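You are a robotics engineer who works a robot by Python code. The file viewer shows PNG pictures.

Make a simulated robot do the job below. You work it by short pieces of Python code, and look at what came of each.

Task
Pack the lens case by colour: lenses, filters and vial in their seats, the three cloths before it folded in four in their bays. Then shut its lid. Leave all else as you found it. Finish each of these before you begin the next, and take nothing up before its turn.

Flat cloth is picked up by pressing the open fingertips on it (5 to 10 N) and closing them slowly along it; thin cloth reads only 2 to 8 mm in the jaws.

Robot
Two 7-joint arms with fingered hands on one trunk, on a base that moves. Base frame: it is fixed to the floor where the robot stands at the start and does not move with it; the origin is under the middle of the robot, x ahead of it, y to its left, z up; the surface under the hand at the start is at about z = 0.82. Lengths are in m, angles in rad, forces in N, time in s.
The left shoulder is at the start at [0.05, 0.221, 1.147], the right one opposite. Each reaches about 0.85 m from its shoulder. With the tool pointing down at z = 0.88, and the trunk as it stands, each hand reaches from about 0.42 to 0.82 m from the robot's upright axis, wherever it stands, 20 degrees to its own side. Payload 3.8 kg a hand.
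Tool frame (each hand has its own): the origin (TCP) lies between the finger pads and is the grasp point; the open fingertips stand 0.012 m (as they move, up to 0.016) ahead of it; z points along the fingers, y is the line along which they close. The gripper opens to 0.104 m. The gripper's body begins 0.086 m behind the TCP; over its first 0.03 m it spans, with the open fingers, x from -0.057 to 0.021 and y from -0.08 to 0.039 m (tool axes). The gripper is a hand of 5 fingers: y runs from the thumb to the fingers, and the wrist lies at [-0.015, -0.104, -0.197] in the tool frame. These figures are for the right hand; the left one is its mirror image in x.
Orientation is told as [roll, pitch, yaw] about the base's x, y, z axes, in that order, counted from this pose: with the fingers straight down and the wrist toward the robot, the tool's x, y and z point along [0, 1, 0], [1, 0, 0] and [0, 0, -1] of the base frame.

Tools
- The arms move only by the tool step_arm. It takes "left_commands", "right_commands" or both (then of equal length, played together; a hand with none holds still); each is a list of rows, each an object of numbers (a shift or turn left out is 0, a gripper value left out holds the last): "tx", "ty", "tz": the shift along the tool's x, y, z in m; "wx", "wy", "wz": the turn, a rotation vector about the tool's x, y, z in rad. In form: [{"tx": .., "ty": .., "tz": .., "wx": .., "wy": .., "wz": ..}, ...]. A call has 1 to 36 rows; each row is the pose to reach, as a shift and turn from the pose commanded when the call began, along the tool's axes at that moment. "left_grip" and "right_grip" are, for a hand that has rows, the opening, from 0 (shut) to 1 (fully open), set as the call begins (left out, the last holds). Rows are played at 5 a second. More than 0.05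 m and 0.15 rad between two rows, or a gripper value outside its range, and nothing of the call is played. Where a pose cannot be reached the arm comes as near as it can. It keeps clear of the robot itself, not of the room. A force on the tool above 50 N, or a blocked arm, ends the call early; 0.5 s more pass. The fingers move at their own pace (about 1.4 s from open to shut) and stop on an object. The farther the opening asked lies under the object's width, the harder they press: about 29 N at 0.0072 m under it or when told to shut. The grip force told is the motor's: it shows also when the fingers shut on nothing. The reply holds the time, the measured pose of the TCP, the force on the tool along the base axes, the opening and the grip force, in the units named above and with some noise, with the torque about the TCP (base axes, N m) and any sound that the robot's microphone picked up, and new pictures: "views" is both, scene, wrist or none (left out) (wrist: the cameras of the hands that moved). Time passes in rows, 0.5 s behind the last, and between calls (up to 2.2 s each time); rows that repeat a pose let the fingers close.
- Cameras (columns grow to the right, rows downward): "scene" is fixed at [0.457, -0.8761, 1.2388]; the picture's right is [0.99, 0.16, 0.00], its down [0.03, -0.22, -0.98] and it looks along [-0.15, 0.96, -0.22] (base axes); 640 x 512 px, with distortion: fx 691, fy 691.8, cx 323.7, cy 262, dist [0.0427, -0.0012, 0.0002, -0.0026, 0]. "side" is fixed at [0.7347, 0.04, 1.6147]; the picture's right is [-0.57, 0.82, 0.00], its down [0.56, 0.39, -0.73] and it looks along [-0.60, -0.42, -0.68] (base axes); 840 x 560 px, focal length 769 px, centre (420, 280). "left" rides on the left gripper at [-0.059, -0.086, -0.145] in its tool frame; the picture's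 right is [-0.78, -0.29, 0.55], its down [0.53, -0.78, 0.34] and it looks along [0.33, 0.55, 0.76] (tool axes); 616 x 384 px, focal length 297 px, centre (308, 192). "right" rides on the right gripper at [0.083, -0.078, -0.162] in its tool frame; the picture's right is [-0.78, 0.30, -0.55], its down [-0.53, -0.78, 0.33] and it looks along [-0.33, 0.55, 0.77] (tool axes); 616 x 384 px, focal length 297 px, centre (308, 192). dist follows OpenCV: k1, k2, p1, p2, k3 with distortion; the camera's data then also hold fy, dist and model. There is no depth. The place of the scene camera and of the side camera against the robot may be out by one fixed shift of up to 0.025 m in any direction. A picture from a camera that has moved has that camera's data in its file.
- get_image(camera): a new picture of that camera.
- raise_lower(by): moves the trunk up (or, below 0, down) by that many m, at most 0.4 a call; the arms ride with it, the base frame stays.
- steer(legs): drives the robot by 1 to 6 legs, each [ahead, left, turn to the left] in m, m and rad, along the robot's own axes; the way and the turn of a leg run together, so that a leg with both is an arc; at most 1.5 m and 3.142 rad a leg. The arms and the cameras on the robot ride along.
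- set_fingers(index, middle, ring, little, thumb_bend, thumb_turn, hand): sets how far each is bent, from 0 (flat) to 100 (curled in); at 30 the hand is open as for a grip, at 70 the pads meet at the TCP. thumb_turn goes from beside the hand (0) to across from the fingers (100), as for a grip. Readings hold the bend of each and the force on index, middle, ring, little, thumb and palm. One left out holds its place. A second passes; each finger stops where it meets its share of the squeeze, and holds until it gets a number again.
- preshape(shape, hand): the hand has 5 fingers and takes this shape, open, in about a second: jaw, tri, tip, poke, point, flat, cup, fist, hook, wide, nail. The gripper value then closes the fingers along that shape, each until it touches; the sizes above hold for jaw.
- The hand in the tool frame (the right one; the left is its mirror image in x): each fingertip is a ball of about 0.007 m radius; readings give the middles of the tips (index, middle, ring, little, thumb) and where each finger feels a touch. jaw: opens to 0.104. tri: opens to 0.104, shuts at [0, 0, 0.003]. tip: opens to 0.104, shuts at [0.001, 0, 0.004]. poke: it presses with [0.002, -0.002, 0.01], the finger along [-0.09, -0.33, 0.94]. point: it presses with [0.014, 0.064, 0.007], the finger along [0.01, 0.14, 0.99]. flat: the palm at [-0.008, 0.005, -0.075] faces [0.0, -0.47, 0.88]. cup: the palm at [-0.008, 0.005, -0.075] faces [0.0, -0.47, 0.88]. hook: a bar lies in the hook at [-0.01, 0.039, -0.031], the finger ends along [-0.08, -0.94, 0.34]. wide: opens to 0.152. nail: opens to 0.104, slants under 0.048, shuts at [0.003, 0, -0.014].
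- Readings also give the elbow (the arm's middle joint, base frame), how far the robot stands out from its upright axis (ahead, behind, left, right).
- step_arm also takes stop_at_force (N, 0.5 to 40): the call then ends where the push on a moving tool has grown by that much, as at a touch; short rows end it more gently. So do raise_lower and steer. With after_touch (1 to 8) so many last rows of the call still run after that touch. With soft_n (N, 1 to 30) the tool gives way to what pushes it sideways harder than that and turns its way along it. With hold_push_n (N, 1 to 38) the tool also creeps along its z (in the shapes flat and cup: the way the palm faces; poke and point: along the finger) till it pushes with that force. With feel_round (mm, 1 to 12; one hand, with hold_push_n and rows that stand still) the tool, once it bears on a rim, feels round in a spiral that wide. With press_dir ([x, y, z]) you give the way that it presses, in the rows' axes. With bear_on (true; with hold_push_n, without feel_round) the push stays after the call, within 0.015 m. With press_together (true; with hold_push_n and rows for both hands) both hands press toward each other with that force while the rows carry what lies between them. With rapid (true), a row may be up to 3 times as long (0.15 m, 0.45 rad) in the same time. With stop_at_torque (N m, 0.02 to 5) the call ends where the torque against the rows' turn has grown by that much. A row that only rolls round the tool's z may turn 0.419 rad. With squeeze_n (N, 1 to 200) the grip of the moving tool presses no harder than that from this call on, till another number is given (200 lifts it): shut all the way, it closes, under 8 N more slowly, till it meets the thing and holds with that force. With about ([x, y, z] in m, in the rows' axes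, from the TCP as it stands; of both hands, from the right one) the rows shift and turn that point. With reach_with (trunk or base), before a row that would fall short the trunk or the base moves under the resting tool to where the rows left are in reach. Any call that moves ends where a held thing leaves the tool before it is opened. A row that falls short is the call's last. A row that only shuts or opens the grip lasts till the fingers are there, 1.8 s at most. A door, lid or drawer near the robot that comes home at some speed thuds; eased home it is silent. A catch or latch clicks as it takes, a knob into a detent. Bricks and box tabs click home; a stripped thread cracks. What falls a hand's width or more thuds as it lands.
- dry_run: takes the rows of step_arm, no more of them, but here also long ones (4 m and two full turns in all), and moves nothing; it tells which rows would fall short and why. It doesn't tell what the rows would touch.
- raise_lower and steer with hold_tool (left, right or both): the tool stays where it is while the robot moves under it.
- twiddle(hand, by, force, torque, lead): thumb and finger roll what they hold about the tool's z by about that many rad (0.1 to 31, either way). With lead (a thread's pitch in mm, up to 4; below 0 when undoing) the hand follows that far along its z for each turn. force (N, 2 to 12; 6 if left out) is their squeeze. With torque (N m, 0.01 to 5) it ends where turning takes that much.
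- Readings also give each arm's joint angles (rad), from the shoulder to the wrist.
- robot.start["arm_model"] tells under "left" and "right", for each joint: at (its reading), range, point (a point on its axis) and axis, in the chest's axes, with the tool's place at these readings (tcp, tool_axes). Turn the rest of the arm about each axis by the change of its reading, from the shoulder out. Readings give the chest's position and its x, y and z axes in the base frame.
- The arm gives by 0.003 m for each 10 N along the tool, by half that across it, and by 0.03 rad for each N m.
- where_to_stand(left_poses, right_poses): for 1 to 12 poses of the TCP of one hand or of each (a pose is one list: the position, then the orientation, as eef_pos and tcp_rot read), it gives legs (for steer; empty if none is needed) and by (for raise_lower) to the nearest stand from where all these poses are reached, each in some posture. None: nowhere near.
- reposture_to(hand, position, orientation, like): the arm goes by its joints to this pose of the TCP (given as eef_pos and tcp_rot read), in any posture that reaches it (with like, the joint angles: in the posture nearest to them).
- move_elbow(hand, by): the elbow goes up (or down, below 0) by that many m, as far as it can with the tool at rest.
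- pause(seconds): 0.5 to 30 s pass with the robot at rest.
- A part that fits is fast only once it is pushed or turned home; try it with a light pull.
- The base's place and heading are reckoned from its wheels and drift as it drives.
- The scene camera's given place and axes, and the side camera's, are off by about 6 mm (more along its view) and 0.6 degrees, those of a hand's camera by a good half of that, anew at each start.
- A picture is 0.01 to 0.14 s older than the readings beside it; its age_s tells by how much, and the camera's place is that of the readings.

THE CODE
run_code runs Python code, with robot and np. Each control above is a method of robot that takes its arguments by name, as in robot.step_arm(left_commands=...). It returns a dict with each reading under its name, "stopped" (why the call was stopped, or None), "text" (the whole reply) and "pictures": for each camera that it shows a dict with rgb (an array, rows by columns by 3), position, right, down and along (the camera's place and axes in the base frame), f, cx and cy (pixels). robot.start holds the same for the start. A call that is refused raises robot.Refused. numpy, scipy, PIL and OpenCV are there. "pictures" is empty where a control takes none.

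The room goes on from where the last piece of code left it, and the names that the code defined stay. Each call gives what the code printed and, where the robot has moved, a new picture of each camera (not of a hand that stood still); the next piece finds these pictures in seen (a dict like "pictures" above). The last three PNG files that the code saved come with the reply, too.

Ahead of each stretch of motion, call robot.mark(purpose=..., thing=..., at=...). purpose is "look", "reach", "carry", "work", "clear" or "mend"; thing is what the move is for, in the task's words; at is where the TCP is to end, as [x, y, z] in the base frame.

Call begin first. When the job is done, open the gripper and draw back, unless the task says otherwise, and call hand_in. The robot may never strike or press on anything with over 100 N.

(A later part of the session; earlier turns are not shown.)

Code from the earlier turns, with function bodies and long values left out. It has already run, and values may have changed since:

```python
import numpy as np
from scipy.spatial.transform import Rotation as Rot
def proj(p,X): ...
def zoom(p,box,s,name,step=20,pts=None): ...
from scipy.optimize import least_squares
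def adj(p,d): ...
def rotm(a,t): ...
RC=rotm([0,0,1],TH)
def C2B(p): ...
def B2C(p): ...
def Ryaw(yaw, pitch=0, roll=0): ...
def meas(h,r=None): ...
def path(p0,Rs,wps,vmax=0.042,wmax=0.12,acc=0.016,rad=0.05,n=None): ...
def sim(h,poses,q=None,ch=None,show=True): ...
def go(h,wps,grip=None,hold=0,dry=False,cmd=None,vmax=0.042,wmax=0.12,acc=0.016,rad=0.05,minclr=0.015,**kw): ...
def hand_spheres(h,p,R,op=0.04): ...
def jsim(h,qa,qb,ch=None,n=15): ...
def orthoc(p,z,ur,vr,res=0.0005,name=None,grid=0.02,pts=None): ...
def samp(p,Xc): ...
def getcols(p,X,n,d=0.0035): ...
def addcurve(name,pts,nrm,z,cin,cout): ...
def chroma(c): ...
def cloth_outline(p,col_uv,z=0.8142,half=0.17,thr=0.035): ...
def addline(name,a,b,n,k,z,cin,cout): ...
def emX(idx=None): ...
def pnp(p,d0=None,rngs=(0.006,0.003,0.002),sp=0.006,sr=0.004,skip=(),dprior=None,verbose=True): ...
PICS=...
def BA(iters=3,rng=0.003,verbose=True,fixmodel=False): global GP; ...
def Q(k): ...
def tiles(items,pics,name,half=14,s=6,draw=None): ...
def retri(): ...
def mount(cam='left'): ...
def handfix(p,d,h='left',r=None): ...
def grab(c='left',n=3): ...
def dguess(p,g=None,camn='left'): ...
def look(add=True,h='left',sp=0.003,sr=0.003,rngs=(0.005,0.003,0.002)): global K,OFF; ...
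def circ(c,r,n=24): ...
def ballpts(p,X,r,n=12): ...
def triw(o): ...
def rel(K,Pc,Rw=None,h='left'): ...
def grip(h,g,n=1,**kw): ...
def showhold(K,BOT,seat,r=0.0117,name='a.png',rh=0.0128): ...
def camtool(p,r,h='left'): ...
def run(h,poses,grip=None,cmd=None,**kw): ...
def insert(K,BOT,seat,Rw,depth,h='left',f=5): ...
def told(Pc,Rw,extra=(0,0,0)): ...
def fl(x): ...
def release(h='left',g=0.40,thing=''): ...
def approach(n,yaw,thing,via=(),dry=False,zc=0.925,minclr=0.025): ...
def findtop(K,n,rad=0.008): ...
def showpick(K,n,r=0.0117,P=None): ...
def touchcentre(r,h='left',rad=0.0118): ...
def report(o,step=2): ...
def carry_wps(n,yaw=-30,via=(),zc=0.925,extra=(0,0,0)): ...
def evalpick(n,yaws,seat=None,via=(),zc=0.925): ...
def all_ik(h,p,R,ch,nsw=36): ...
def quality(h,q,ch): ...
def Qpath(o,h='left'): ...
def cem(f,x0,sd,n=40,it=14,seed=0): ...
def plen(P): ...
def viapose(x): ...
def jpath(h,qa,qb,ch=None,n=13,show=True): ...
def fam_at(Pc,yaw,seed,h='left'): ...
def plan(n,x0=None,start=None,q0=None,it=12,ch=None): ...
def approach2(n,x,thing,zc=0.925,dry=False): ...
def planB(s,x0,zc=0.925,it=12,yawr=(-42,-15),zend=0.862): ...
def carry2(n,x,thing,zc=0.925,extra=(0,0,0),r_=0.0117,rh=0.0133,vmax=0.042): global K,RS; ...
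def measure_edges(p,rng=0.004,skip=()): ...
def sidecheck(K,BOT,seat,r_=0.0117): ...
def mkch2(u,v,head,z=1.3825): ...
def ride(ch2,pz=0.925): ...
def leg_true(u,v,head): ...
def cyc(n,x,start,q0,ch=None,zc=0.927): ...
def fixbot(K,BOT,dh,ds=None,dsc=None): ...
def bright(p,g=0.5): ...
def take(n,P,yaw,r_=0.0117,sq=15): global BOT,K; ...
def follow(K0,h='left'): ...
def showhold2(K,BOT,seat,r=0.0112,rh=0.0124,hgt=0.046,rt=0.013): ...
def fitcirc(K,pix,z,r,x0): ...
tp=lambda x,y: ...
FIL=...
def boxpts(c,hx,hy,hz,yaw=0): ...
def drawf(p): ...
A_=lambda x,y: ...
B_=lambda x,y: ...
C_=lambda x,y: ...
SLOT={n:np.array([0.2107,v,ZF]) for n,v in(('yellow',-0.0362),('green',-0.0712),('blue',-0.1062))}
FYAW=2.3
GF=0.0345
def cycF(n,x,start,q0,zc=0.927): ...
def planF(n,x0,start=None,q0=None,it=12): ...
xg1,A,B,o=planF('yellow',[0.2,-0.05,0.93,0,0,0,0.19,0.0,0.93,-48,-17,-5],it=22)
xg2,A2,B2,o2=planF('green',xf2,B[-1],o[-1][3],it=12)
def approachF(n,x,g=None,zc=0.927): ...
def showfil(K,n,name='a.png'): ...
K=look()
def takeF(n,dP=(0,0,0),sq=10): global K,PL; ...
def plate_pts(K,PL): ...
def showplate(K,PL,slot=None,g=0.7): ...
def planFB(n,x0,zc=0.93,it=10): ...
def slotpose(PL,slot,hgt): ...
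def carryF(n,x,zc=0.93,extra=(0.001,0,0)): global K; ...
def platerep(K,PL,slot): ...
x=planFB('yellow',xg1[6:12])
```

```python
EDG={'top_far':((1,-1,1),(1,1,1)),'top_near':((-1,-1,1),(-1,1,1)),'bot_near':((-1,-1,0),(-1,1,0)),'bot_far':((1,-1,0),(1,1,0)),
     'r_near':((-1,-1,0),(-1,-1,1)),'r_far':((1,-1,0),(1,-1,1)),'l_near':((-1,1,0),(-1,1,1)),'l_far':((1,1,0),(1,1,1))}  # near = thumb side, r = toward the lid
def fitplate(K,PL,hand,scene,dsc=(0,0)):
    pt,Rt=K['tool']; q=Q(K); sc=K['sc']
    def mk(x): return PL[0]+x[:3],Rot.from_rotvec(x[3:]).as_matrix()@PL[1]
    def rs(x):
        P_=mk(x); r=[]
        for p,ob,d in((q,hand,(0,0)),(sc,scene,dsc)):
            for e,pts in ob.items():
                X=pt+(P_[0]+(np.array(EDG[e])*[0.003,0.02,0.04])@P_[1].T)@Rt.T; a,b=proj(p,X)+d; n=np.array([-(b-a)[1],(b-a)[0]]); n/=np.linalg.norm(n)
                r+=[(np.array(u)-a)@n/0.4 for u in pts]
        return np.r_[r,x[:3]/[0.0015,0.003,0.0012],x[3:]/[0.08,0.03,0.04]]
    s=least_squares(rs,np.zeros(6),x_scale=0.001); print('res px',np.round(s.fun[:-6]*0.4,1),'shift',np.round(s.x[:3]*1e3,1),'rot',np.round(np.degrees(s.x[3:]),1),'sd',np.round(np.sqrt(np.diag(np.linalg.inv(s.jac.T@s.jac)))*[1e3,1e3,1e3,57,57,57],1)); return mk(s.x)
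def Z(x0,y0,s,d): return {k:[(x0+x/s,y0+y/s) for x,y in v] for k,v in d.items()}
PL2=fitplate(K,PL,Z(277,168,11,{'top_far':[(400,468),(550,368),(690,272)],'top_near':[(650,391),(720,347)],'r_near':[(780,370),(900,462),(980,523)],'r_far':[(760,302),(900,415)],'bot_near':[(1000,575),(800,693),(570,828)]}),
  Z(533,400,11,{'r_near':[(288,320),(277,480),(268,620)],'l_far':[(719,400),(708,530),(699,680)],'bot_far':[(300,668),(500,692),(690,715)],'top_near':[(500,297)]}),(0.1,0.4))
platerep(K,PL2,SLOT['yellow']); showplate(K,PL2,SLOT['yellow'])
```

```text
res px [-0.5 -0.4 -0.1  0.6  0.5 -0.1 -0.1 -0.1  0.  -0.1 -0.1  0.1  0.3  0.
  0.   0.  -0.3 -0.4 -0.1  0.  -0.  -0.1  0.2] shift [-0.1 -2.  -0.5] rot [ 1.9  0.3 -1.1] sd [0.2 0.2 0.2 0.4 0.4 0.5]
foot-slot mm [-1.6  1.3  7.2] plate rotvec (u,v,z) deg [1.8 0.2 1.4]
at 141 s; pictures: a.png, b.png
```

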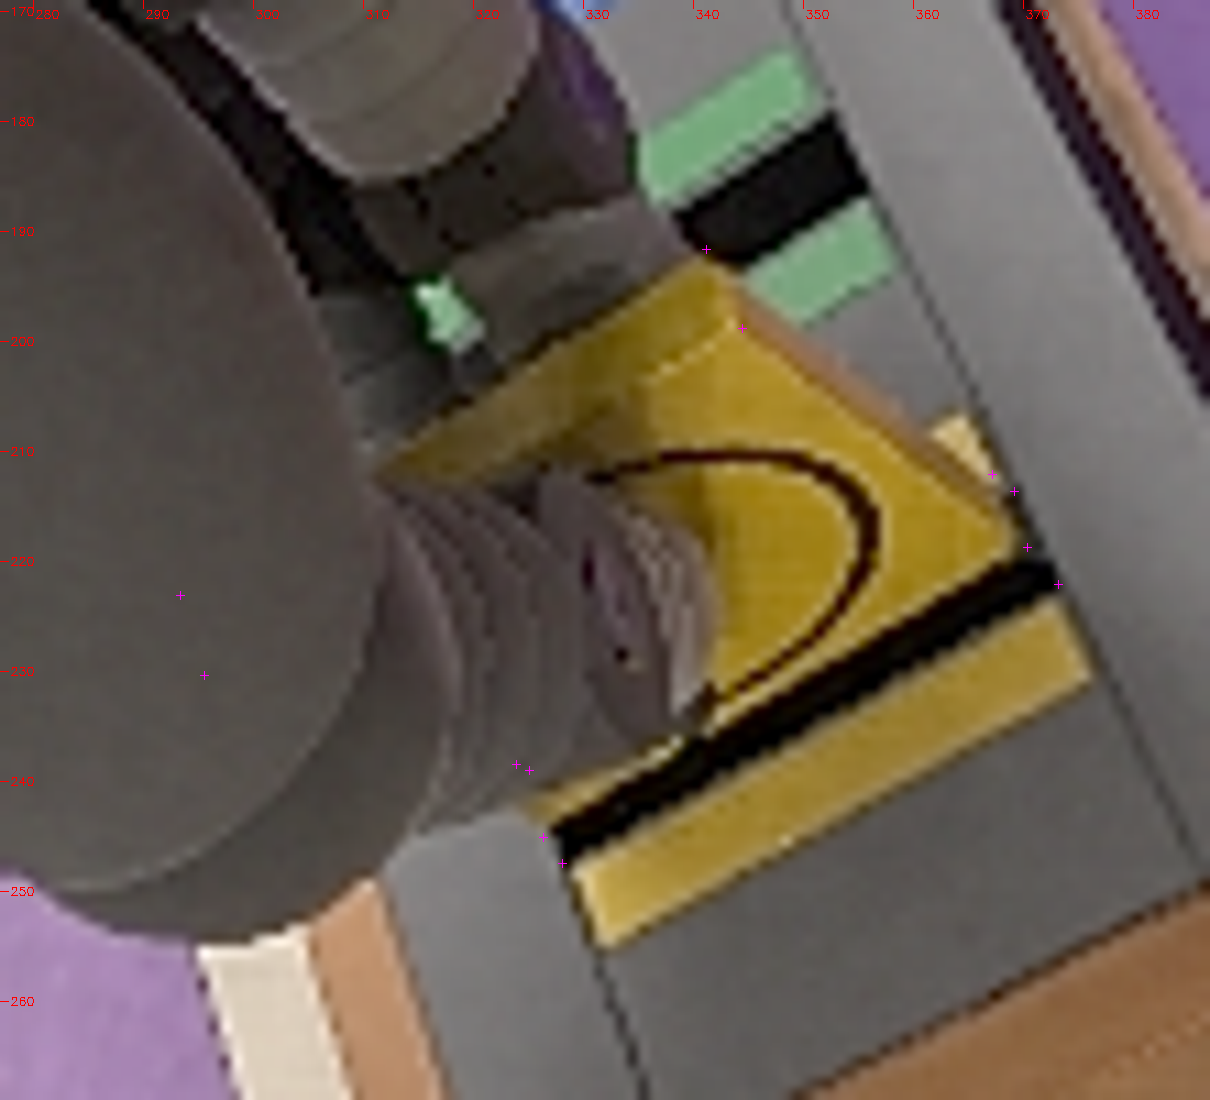

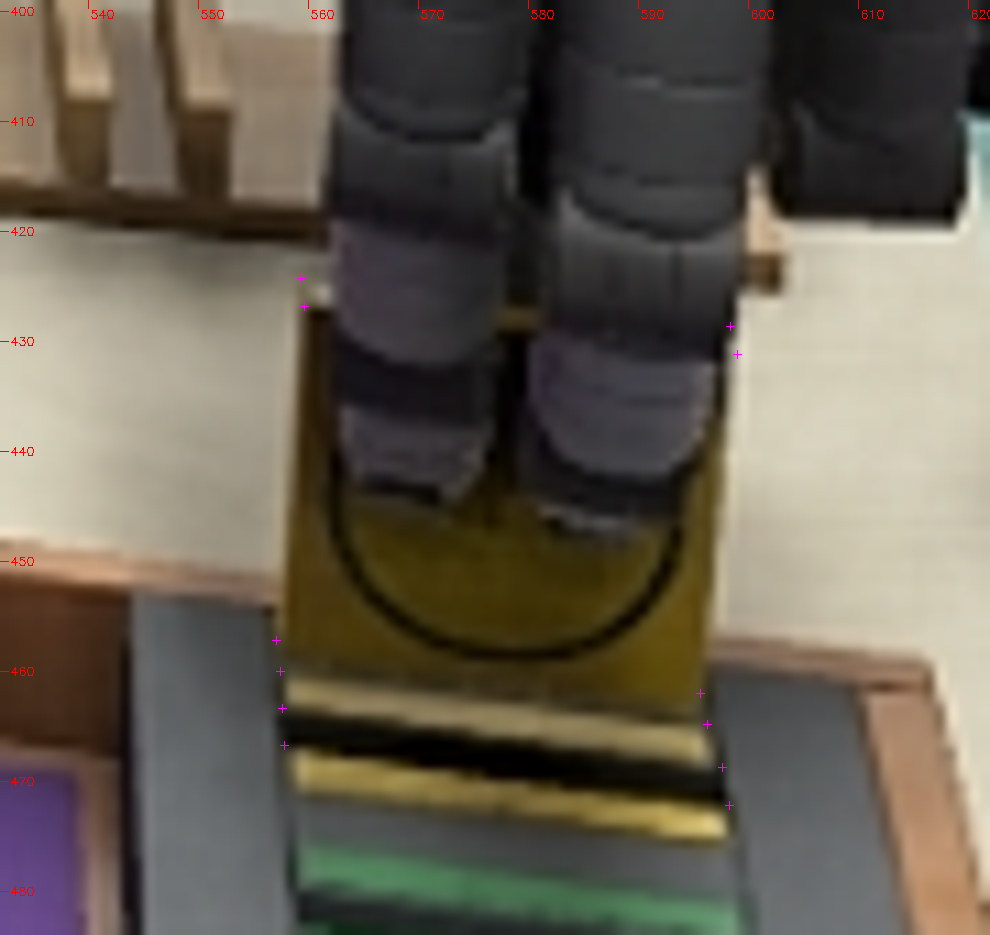

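```python
PL=PL2
def insertF(K,PL,slot,depth=0.0195,f=4):
    hs=[0.005,0.0025,0.0012,0.0,-0.0013,-0.003,-0.006,-0.011,-depth+0.004,-depth+0.001,-depth]
    return run('left',[rel(K,*slotpose(PL,slot,a)) for a in hs],stop_at_force=f)
r=insertF(K,PL,SLOT['yellow']); print(r['left_touch'],r['left_ft_torque'])
K=look(); platerep(K,PL,SLOT['yellow']); showplate(K,PL,SLOT['yellow'])
```

```text
t 143.9 stop None | uvz [ 0.2115 -0.0288  0.8658] rot [0.007, -0.035, -1.703] F [0.0, 0.1, -0.2] w 0.0028 g 10.1
   q [-0.257, 1.183, -0.435, 1.682, 1.703, -0.421, -0.981] elbow [0.094 0.31  1.257] lid clr 0.127(47) chest [0.122, -0.0194, 1.3817]
[[-0.0084, 0.0036, 0.0027], [0.0086, 0.003, 0.0041], None, None, [0.0003, -0.0032, 0.0032]] [0.02, 0.0, 0.0]
pnp n 95 med res 0.09 px d [-0.9 -5.5  2.3 -3.3 12.3 -5.1] sd [0.5 0.4 0.3 1.1 1.8 0.8]
true tcp [ 0.2111 -0.0386  0.8633] true-told [-0.5 -9.8 -2.5] tool z in case [-0.0026 -0.0344 -0.9994]
foot-slot mm [ -0.3  -0.9 -19. ] plate rotvec (u,v,z) deg [0.  0.1 0.2]
at 144 s; pictures: scene, left, side, a.png, b.png
```

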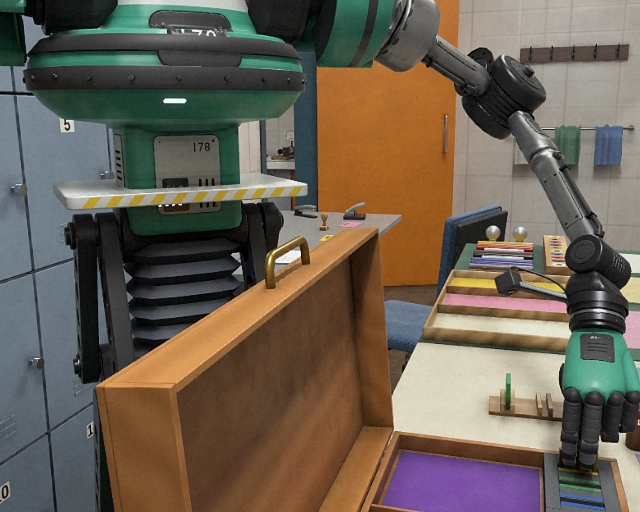

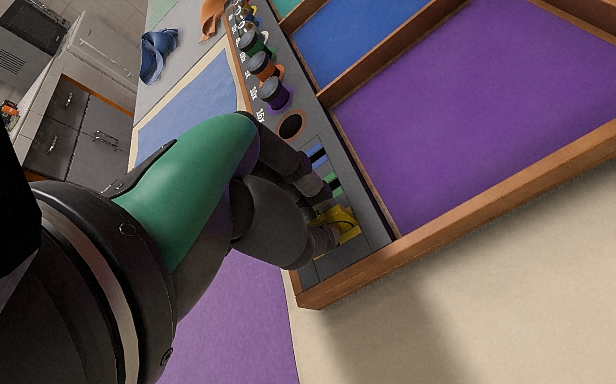

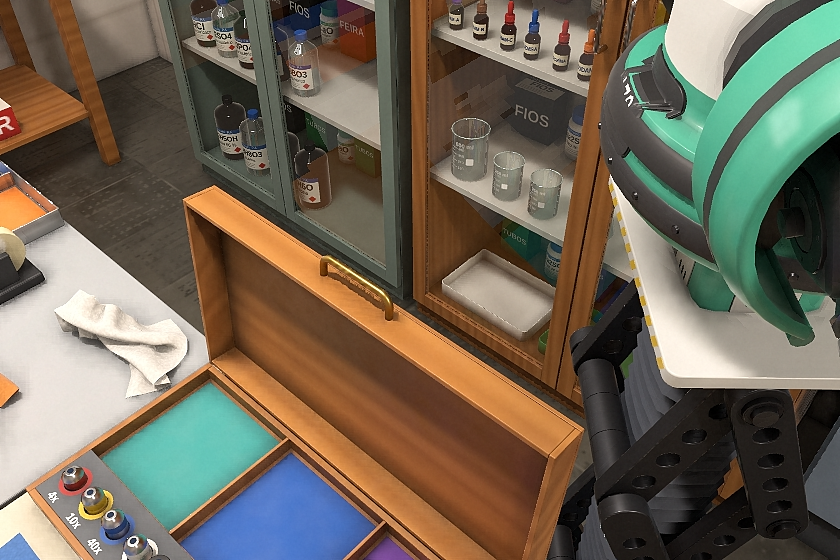

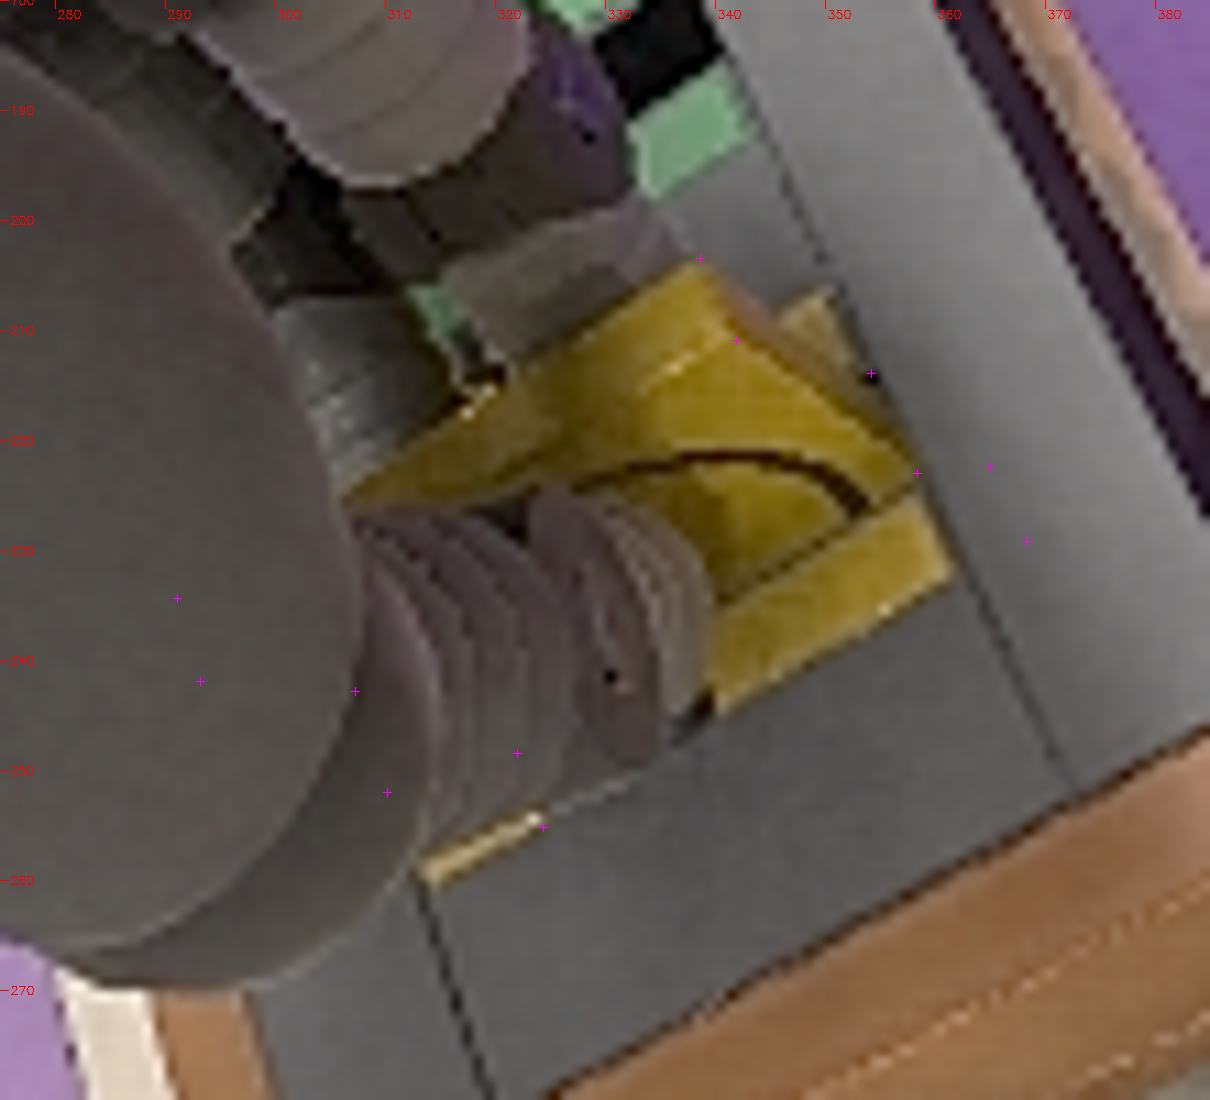

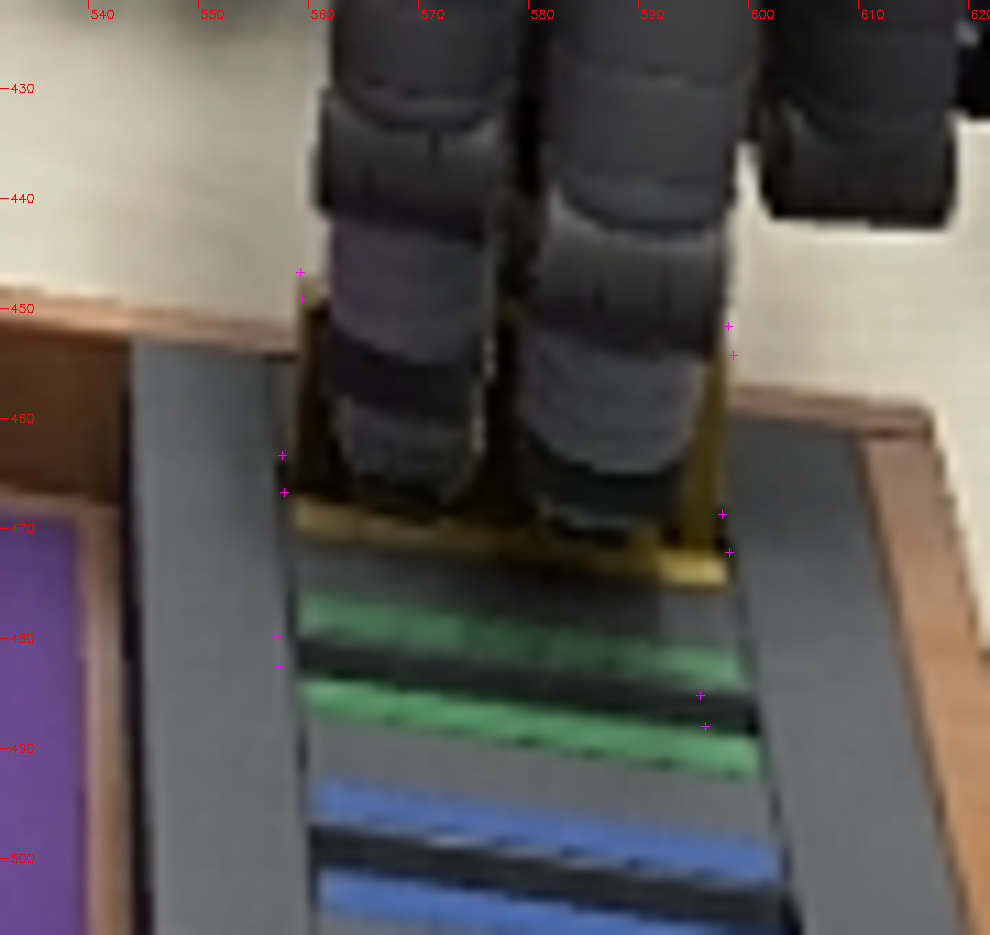

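```python
xg2,A,B,o=planF('green',xg2,it=12)
assert min(Qpath(o).values())>0.8
release(g=0.2,thing='yellow filter')
approachF('green',xg2)
K=look(); showfil(K,'green')
```

```text
green cost 3.56 [0.18, 0.08, 0.94, -52.73, -55.37, -7.33, 0.13, 0.03, 0.92, -43.71, -26.43, -11.79] {'clr': 1.54, 'q6': 0.85, 'lim': 1.43, 'elb': 5.03, 'dq': 0.99, 'err': 1.49} len 1.30 rows 24 20 minclr row 29 sph 47
  pick q [-0.04  1.53 -1.42  2.14 -0.33 -1.13  2.64] end q [ 0.03  1.17 -0.71  1.66  1.51 -0.41 -0.71] [0.11 0.29 1.25]
t 145.4 stop None | uvz [ 0.2114 -0.0289  0.866 ] rot [0.007, -0.035, -1.703] F [-0.1, 0.0, -0.3] w 0.0196 g 0.1
   q [-0.257, 1.185, -0.435, 1.682, 1.703, -0.419, -0.979] elbow [0.094 0.311 1.258] lid clr 0.127(47) chest [0.1219, -0.0195, 1.3817]
   tips [[-0.0081, 0.0166, 0.0039], [0.0088, 0.0169, 0.0041], [0.0252, -0.0068, -0.0562], [0.0358, -0.0081, -0.0625], [-0.0002, -0.0182, 0.0028]] ff [0.0, 0.1, 0.0, 0.0, 0.0, 0.1]
t 150.4 stop None | uvz [0.1227 0.1777 0.8955] rot [0.0, -0.004, -0.073] F [0.1, 0.6, 0.9] w 0.0196 g 0.1
   q [-0.054, 1.644, -1.407, 2.271, -0.321, -1.161, 2.644] elbow [0.12  0.323 1.374] lid clr 0.077(47) chest [0.1221, -0.0194, 1.3817]
   sim q [-0.043  1.644 -1.414  2.27  -0.317 -1.155  2.642] rows 23
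pnp n 8 med res 0.05 px d [ 1.3 -6.3  3.4 -2.2 -5.6 -6.4] sd [2.1 1.2 1.7 3.1 2.9 3.2]
true tcp [0.1286 0.1728 0.8948] true-told [ 5.9 -4.9 -0.7] tool z in case [ 4.1e-03  6.0e-04 -1.0e+00]
at 150 s; pictures: scene, left, side, a.png
```

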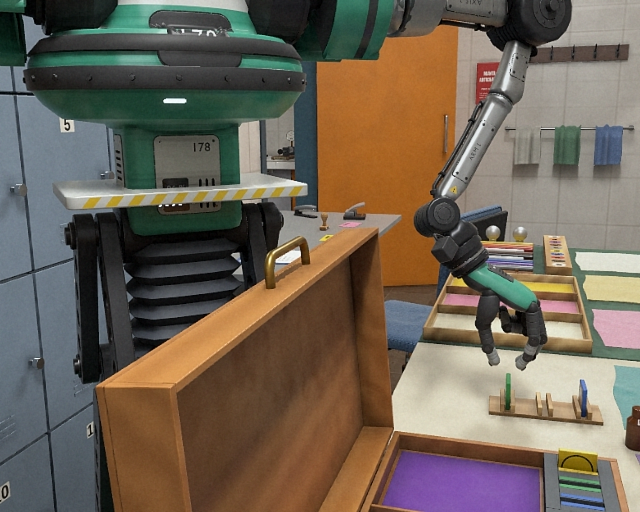

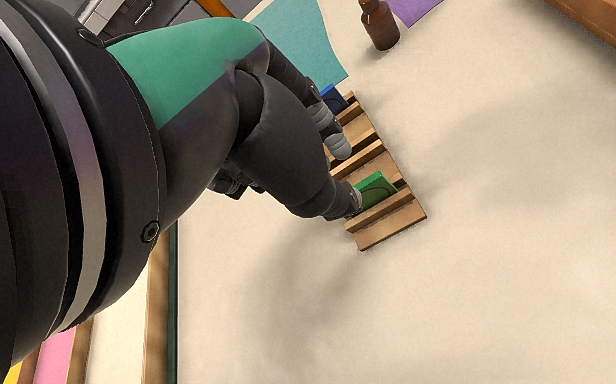

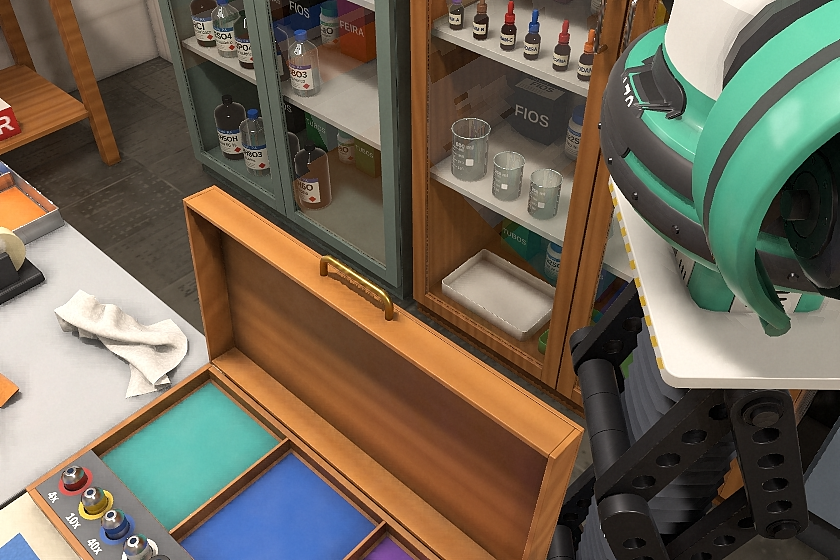

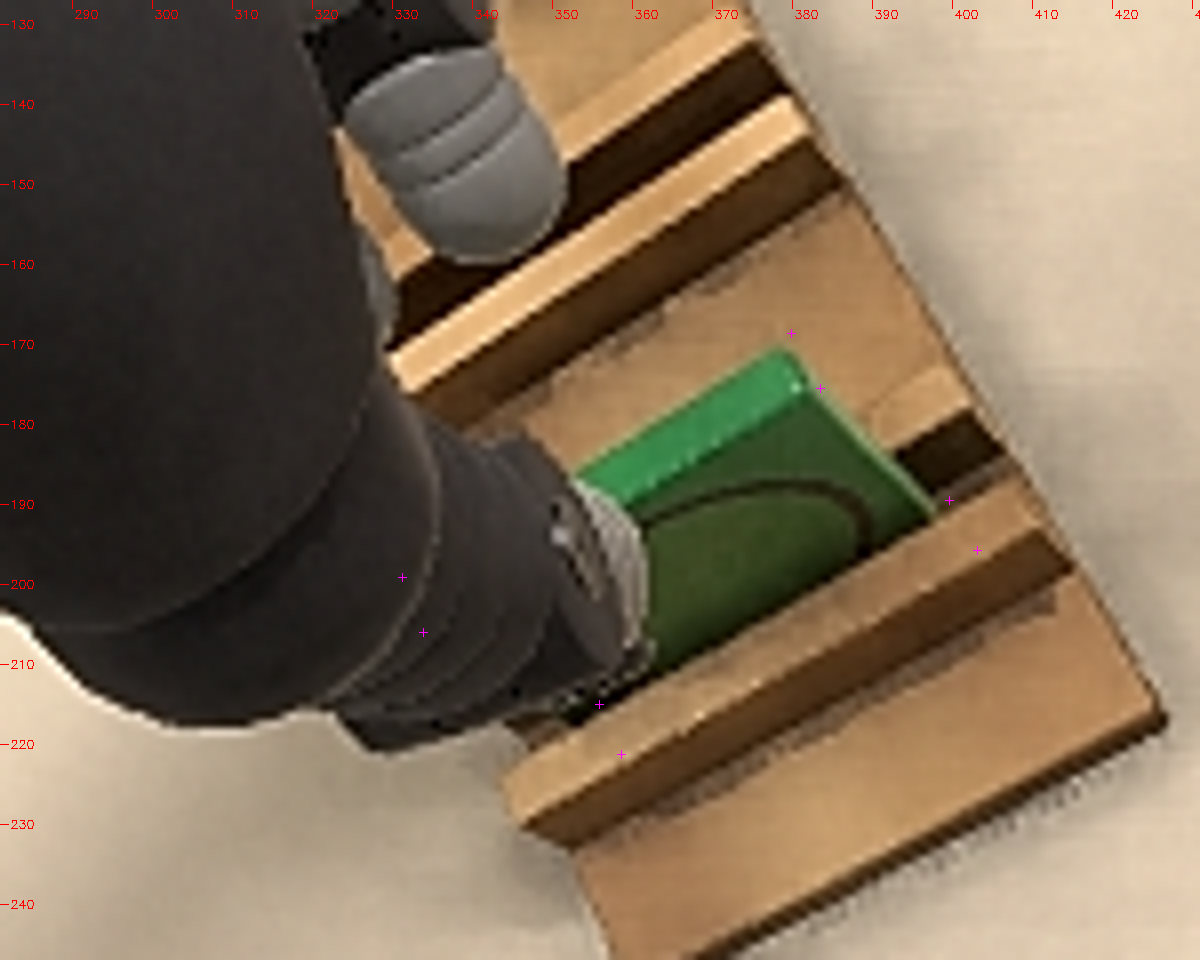

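```python
r=takeF('green',(-0.0001,0.0012,-0.0005))
assert r['left_width']>0.0015
PL=(PL[0]+[0,-0.001,0],PL[1])
def planFB(n,x0,zc=0.93,it=10):
    p0,R_0=meas('left'); up=p0.copy(); up[2]=zc; RS_=Ryaw(np.radians(-90)); s=SLOT[n]
    def mk(x):
        B=path(p0,R_0,[(up,R_0),viapose(x),told([s[0],s[1],zc-0.003],RS_),told([s[0],s[1],0.862],RS_)],rad=0.04); return B,sim('left',B,show=False)
    def f(x):
        B,o=mk(x); d=Qpath(o); d['q6']*=0.45/0.38; return sum(max(0,1-v)**2*20+max(0,1-v)*3 for v in d.values())+plen(B)*2+(np.hypot(x[4],x[5])/30)**2*0.3
    v,x=cem(f,x0,[0.02,0.03,0.01,10,8,8],30,it); B,o=mk(x)
    print('cost %.2f'%v,np.round(x,2).tolist(),{k:round(float(v),2) for k,v in Qpath(o).items()},'rows',len(B),'end q',np.round(o[-1][3],2)); return x
x=planFB('green',[0.17,0.03,0.93,-44,-18,-6]); r=carryF('green',x,extra=(-0.0005,-0.001,-0.002))
```

```text
t 151.6 stop None | uvz [0.1241 0.1773 0.8593] rot [0.0, -0.004, -0.073] F [0.2, 0.1, 0.6] w 0.0196 g 0.1
   q [-0.058, 1.527, -1.403, 2.142, -0.333, -1.143, 2.637] elbow [0.117 0.322 1.34 ] lid clr 0.075(47) chest [0.1219, -0.0195, 1.3818]
   sim q [-0.055  1.527 -1.406  2.141 -0.333 -1.14   2.638] rows 4
t 153.1 stop None | uvz [0.1242 0.1774 0.8593] rot [0.002, -0.004, -0.073] F [0.3, 0.3, 0.3] w 0.0021 g 9.0
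   q [-0.058, 1.527, -1.403, 2.142, -0.332, -1.143, 2.635] elbow [0.117 0.322 1.34 ] lid clr 0.075(47) chest [0.1219, -0.0195, 1.3817]
   tips [[-0.009, 0.0071, 0.0048], [0.0096, 0.0079, 0.0035], [0.0248, -0.0068, -0.0603], [0.036, -0.0078, -0.066], [-0.0001, -0.0089, 0.0025]] ff [4.7, 4.3, 0.0, 0.1, 9.0, 0.0]
foot in tool [ 0.1 -0.6 34.7] [[-0.0094, 0.0025, 0.0037], [0.0099, 0.0032, 0.0028], None, None, [0.0003, -0.0037, 0.0028]]
cost 1.37 [0.15, 0.04, 0.92, -49.86, -20.54, -6.1] {'clr': 1.52, 'q6': 0.85, 'lim': 1.45, 'elb': 5.03, 'dq': 1.01, 'err': 1.5} rows 19 end q [-0.08  1.11 -0.55  1.66  1.45 -0.48 -0.73]
t 157.7 stop None | uvz [ 0.2103 -0.063   0.8941] rot [0.002, -0.005, -1.682] F [-0.2, -0.2, 0.0] w 0.0028 g 10.3
   q [-0.077, 1.227, -0.571, 1.763, 1.461, -0.457, -0.625] elbow [0.112 0.297 1.267] lid clr 0.115(47) chest [0.1219, -0.0196, 1.3818]
   sim q [-0.114  1.205 -0.517  1.76   1.446 -0.48  -0.635] rows 20
pnp n 113 med res 0.08 px d [-1.2 -5.8  2.2 -2.9 11.2 -4.6] sd [0.5 0.2 0.3 1.1 1.7 0.6]
true tcp [ 0.2097 -0.0728  0.8914] true-told [-0.6 -9.9 -2.7] tool z in case [-0.0064 -0.0037 -1.    ]
[[-0.0082, 0.0018, 0.0043], [0.0092, 0.0024, 0.0028], None, None, [0.0003, -0.0041, 0.0029]] [4.7, 4.2, 0.1, 0.1, 9.0, 0.1]
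foot-slot mm [-1.1 -0.2  8.6] plate rotvec (u,v,z) deg [0.  0.5 0.2]
at 158 s; pictures: scene, left, side, a.png, b.png
```

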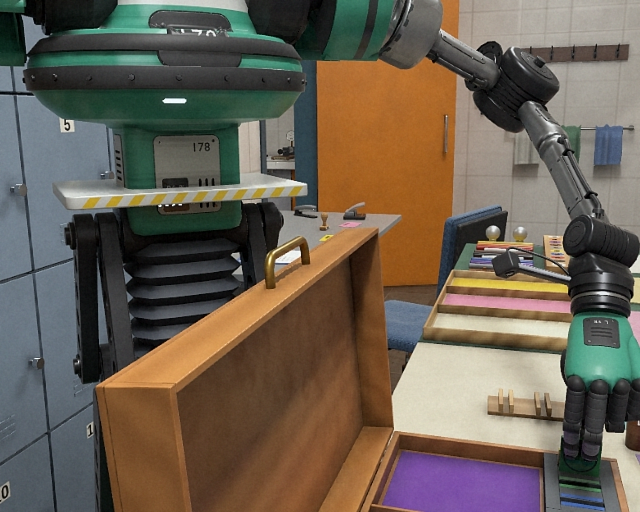

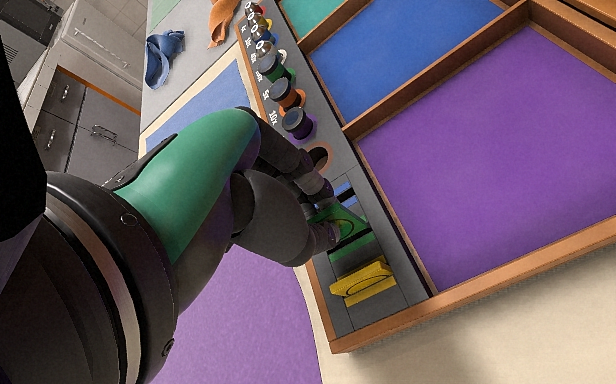

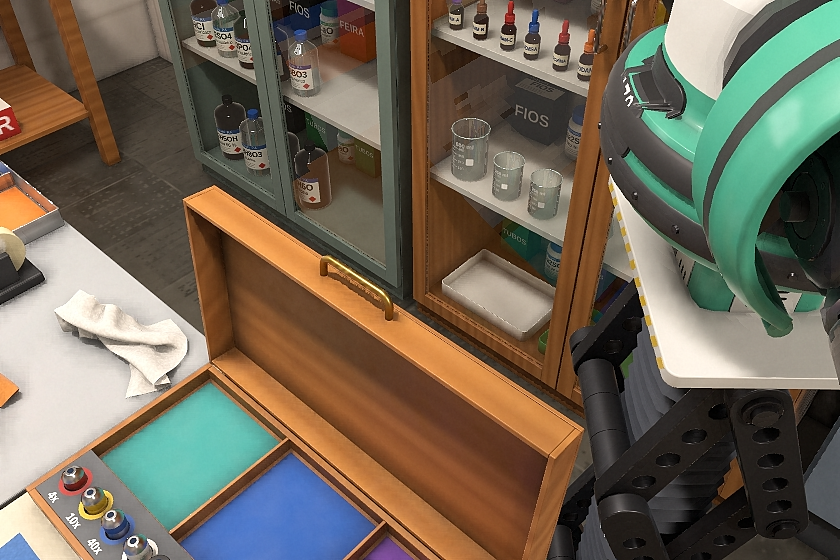

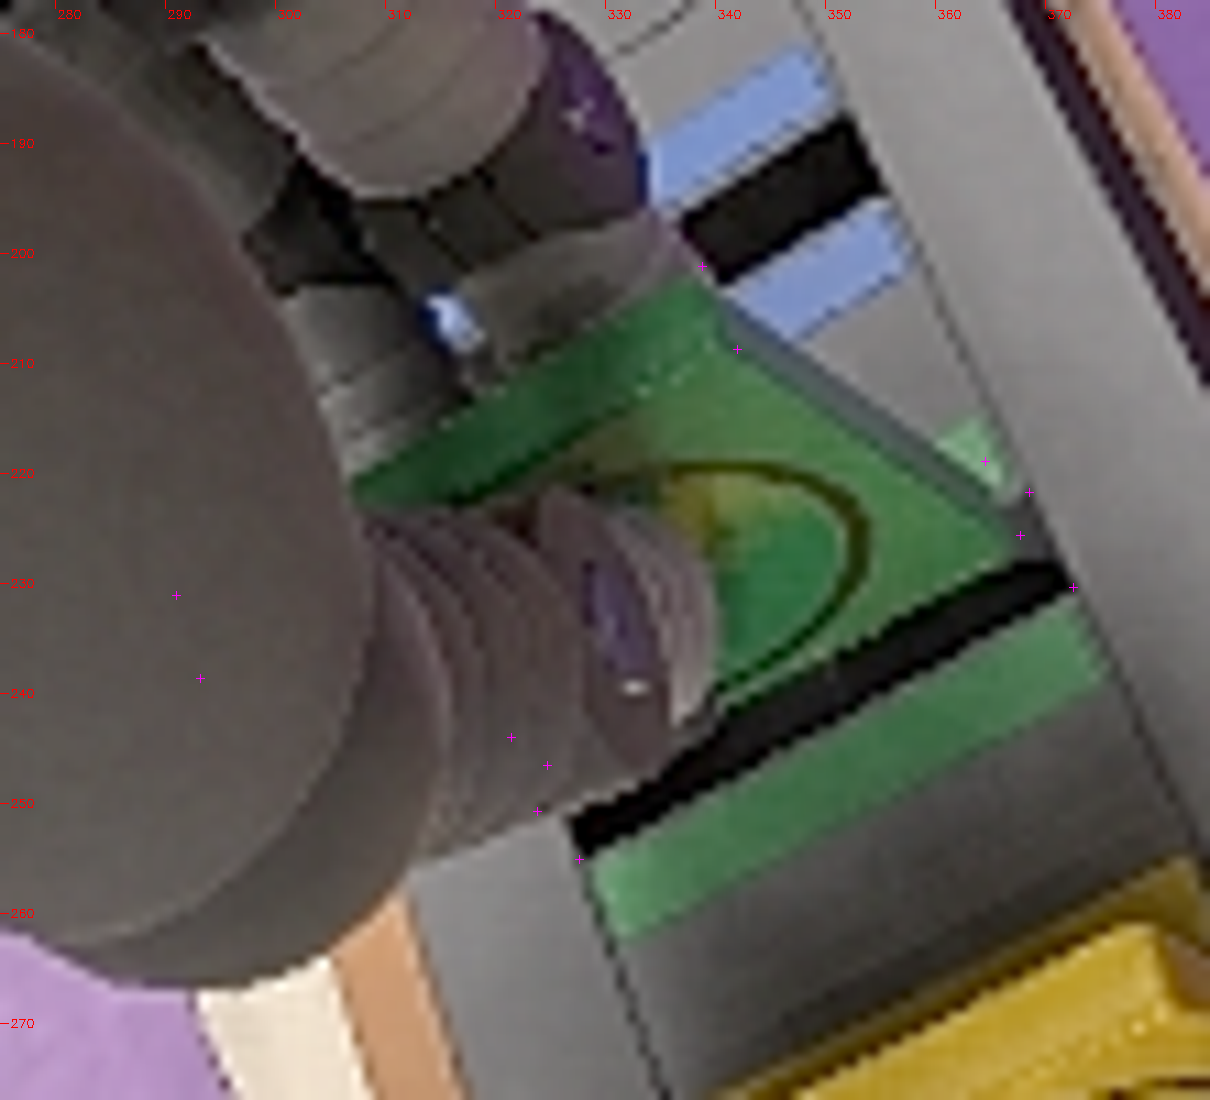

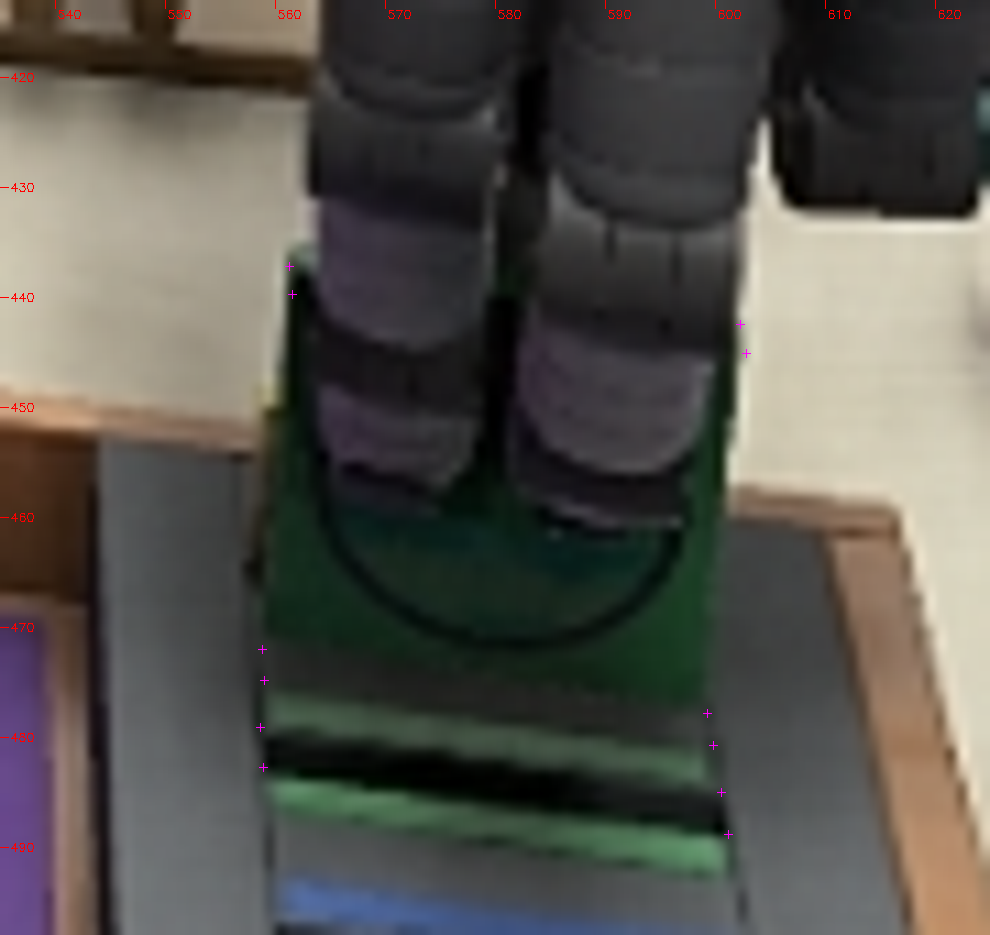

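```python
PL2=fitplate(K,PL,Z(275,177,11,{'top_far':[(360,482),(520,378),(690,275)],'top_near':[(520,467),(640,392),(710,352)],'r_near':[(760,375),(880,460),(1000,545)],'r_far':[(740,315),(860,395),(980,480)],'bot_near':[(990,562),(850,645),(730,712)]}),
  Z(535,413,11,{'r_near':[(287,300),(275,420),(264,600)],'l_far':[(737,400),(726,480),(708,680)],'bot_far':[(290,643),(500,676),(690,701)],'top_near':[(300,247)]}),(0.1,0.4))
platerep(K,PL2,SLOT['green']); showplate(K,PL2,SLOT['green'])
sc=K['sc']; zoom(bright(sc,0.5),(550,430,610,495),16,'b.png',10,proj(sc,plate_pts(K,PL2)));
```

```text
res px [-0.5 -0.4 -0.9  0.7  0.7  0.4  0.1 -0.1 -0.3 -0.7 -0.3 -0.2  0.3  0.2
  0.4  0.1 -0.2 -0.1 -0.3 -0.7 -0.7 -0.5 -0.1 -0.2  1. ] shift [-0.  -2.5 -3. ] rot [ 1.4  0.1 -0.6] sd [0.2 0.2 0.2 0.3 0.4 0.6]
foot-slot mm [-1.1  2.3 11.6] plate rotvec (u,v,z) deg [1.4 0.4 0.9]
at 158 s; pictures: a.png, b.png
```

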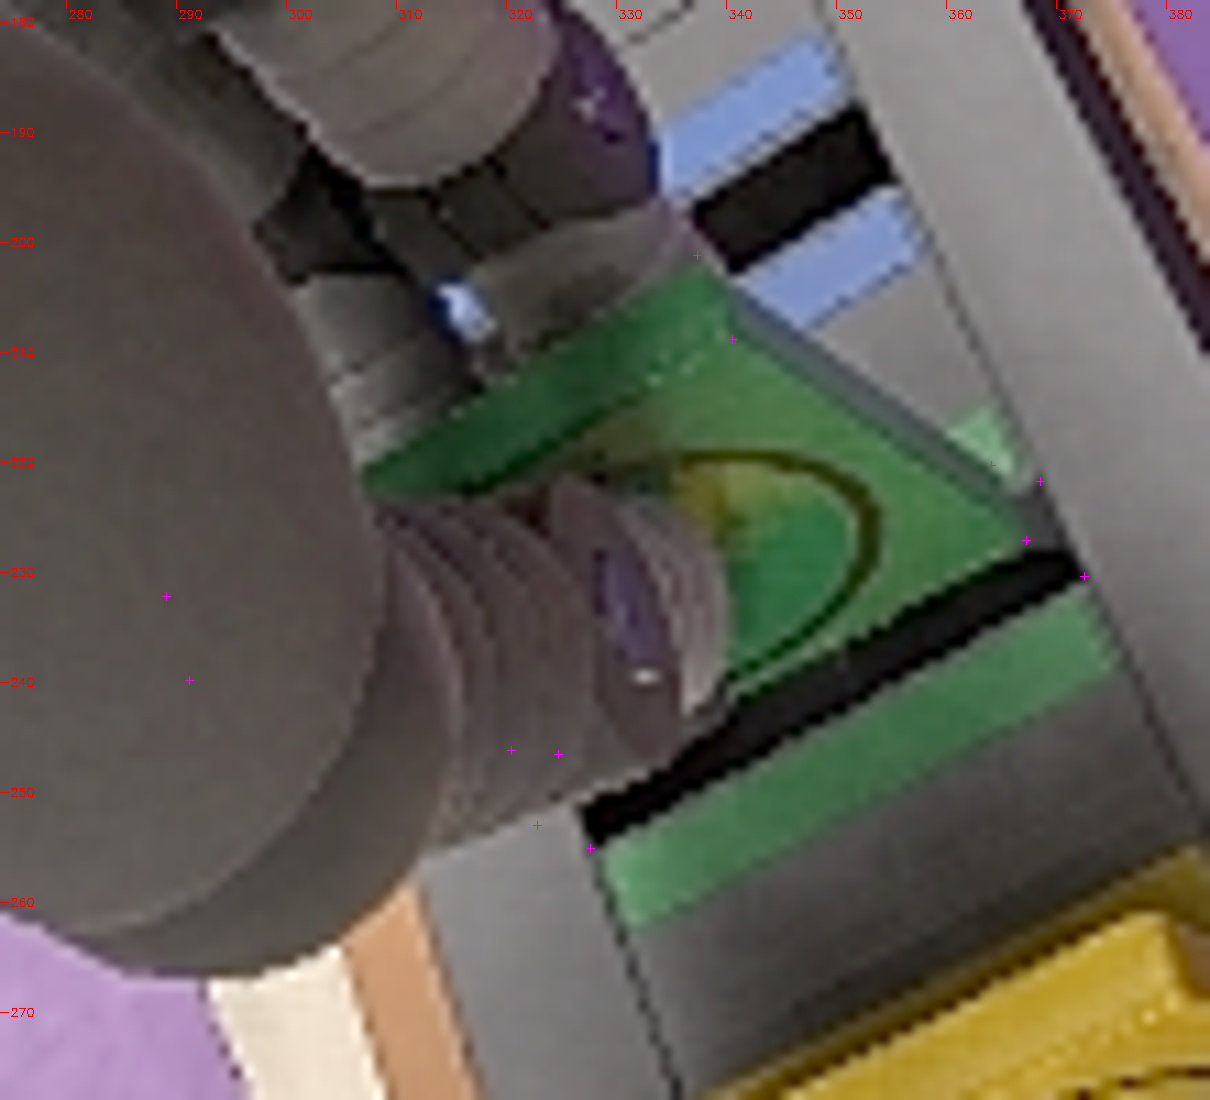

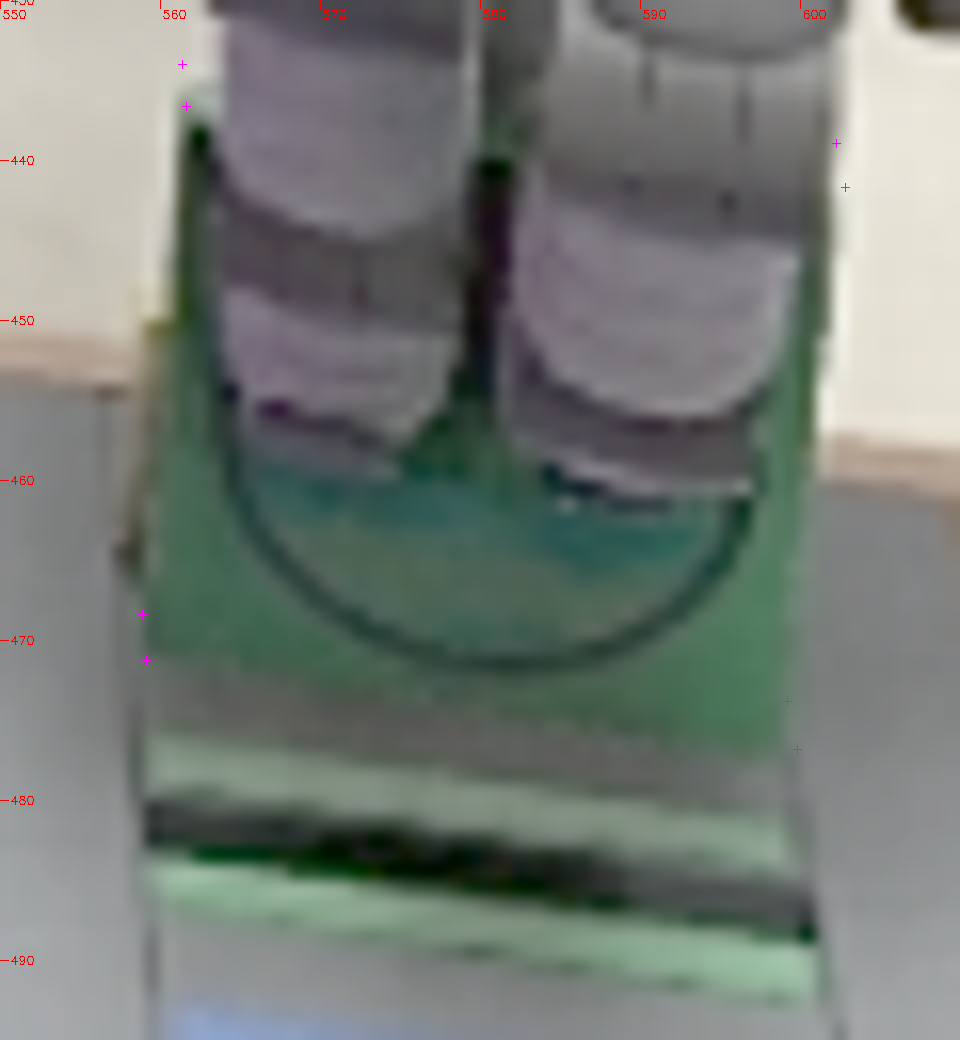

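```python
import inspect
PL=(PL2[0]+np.array([0,0,0.0003]),PL2[1])
K=look(); platerep(K,PL,SLOT['green'])
robot.mark(purpose='carry',thing='green filter',at=fl(rel(K,*slotpose(PL,SLOT['green'],-0.0185))[0]))
r=insertF(K,PL,SLOT['green'],depth=0.0185); print(r['stopped'],r['left_contact_force'],r['left_touch'],r['left_finger forces'])
K=look(); platerep(K,PL,SLOT['green']); showplate(K,PL,SLOT['green'])
```

```text
pnp n 113 med res 0.08 px d [-1.2 -5.8  2.2 -2.8 11.1 -4.7] sd [0.5 0.2 0.3 1.1 1.7 0.6]
true tcp [ 0.2097 -0.0728  0.8914] true-told [-0.6 -9.9 -2.7] tool z in case [-0.0064 -0.0036 -1.    ]
foot-slot mm [-1.1  2.3 11.3] plate rotvec (u,v,z) deg [1.4 0.4 0.8]
t 159.7 stop stopped in row 7 (left hand): the force on the tool changed by as much as was asked; the commanded pose now lies on the row's line, as far along as the tool got | uvz [ 0.2114 -0.0653  0.8825] rot [0.01, -0.026, -1.698] F [0.3, 0.6, 1.4] w 0.0032 g 9.7
   q [-0.077, 1.185, -0.572, 1.717, 1.506, -0.445, -0.724] elbow [0.107 0.295 1.256] lid clr 0.116(47) chest [0.1219, -0.0195, 1.3817]
stopped in row 7 (left hand): the force on the tool changed by as much as was asked; the commanded pose now lies on the row's line, as far along as the tool got [0.3, 0.6, 1.4] [[-0.0083, 0.0022, 0.0025], [0.0092, 0.0026, 0.0036], None, None, [0.0005, -0.0036, 0.0039]] [5.1, 4.6, 0.0, 0.0, 9.7, 0.0]
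pnp n 110 med res 0.07 px d [-1.4 -5.8  2.4 -2.8 11.7 -5.8] sd [0.5 0.2 0.3 1.1 1.8 0.6]
true tcp [ 0.2105 -0.0755  0.8801] true-told [ -0.9 -10.1  -2.4] tool z in case [ 0.001  -0.0248 -0.9997]
foot-slot mm [ 0.1 -1.1 -0.1] plate rotvec (u,v,z) deg [ 0.2 -0.  -0.1]
at 160 s; pictures: scene, left, side, a.png, b.png
```

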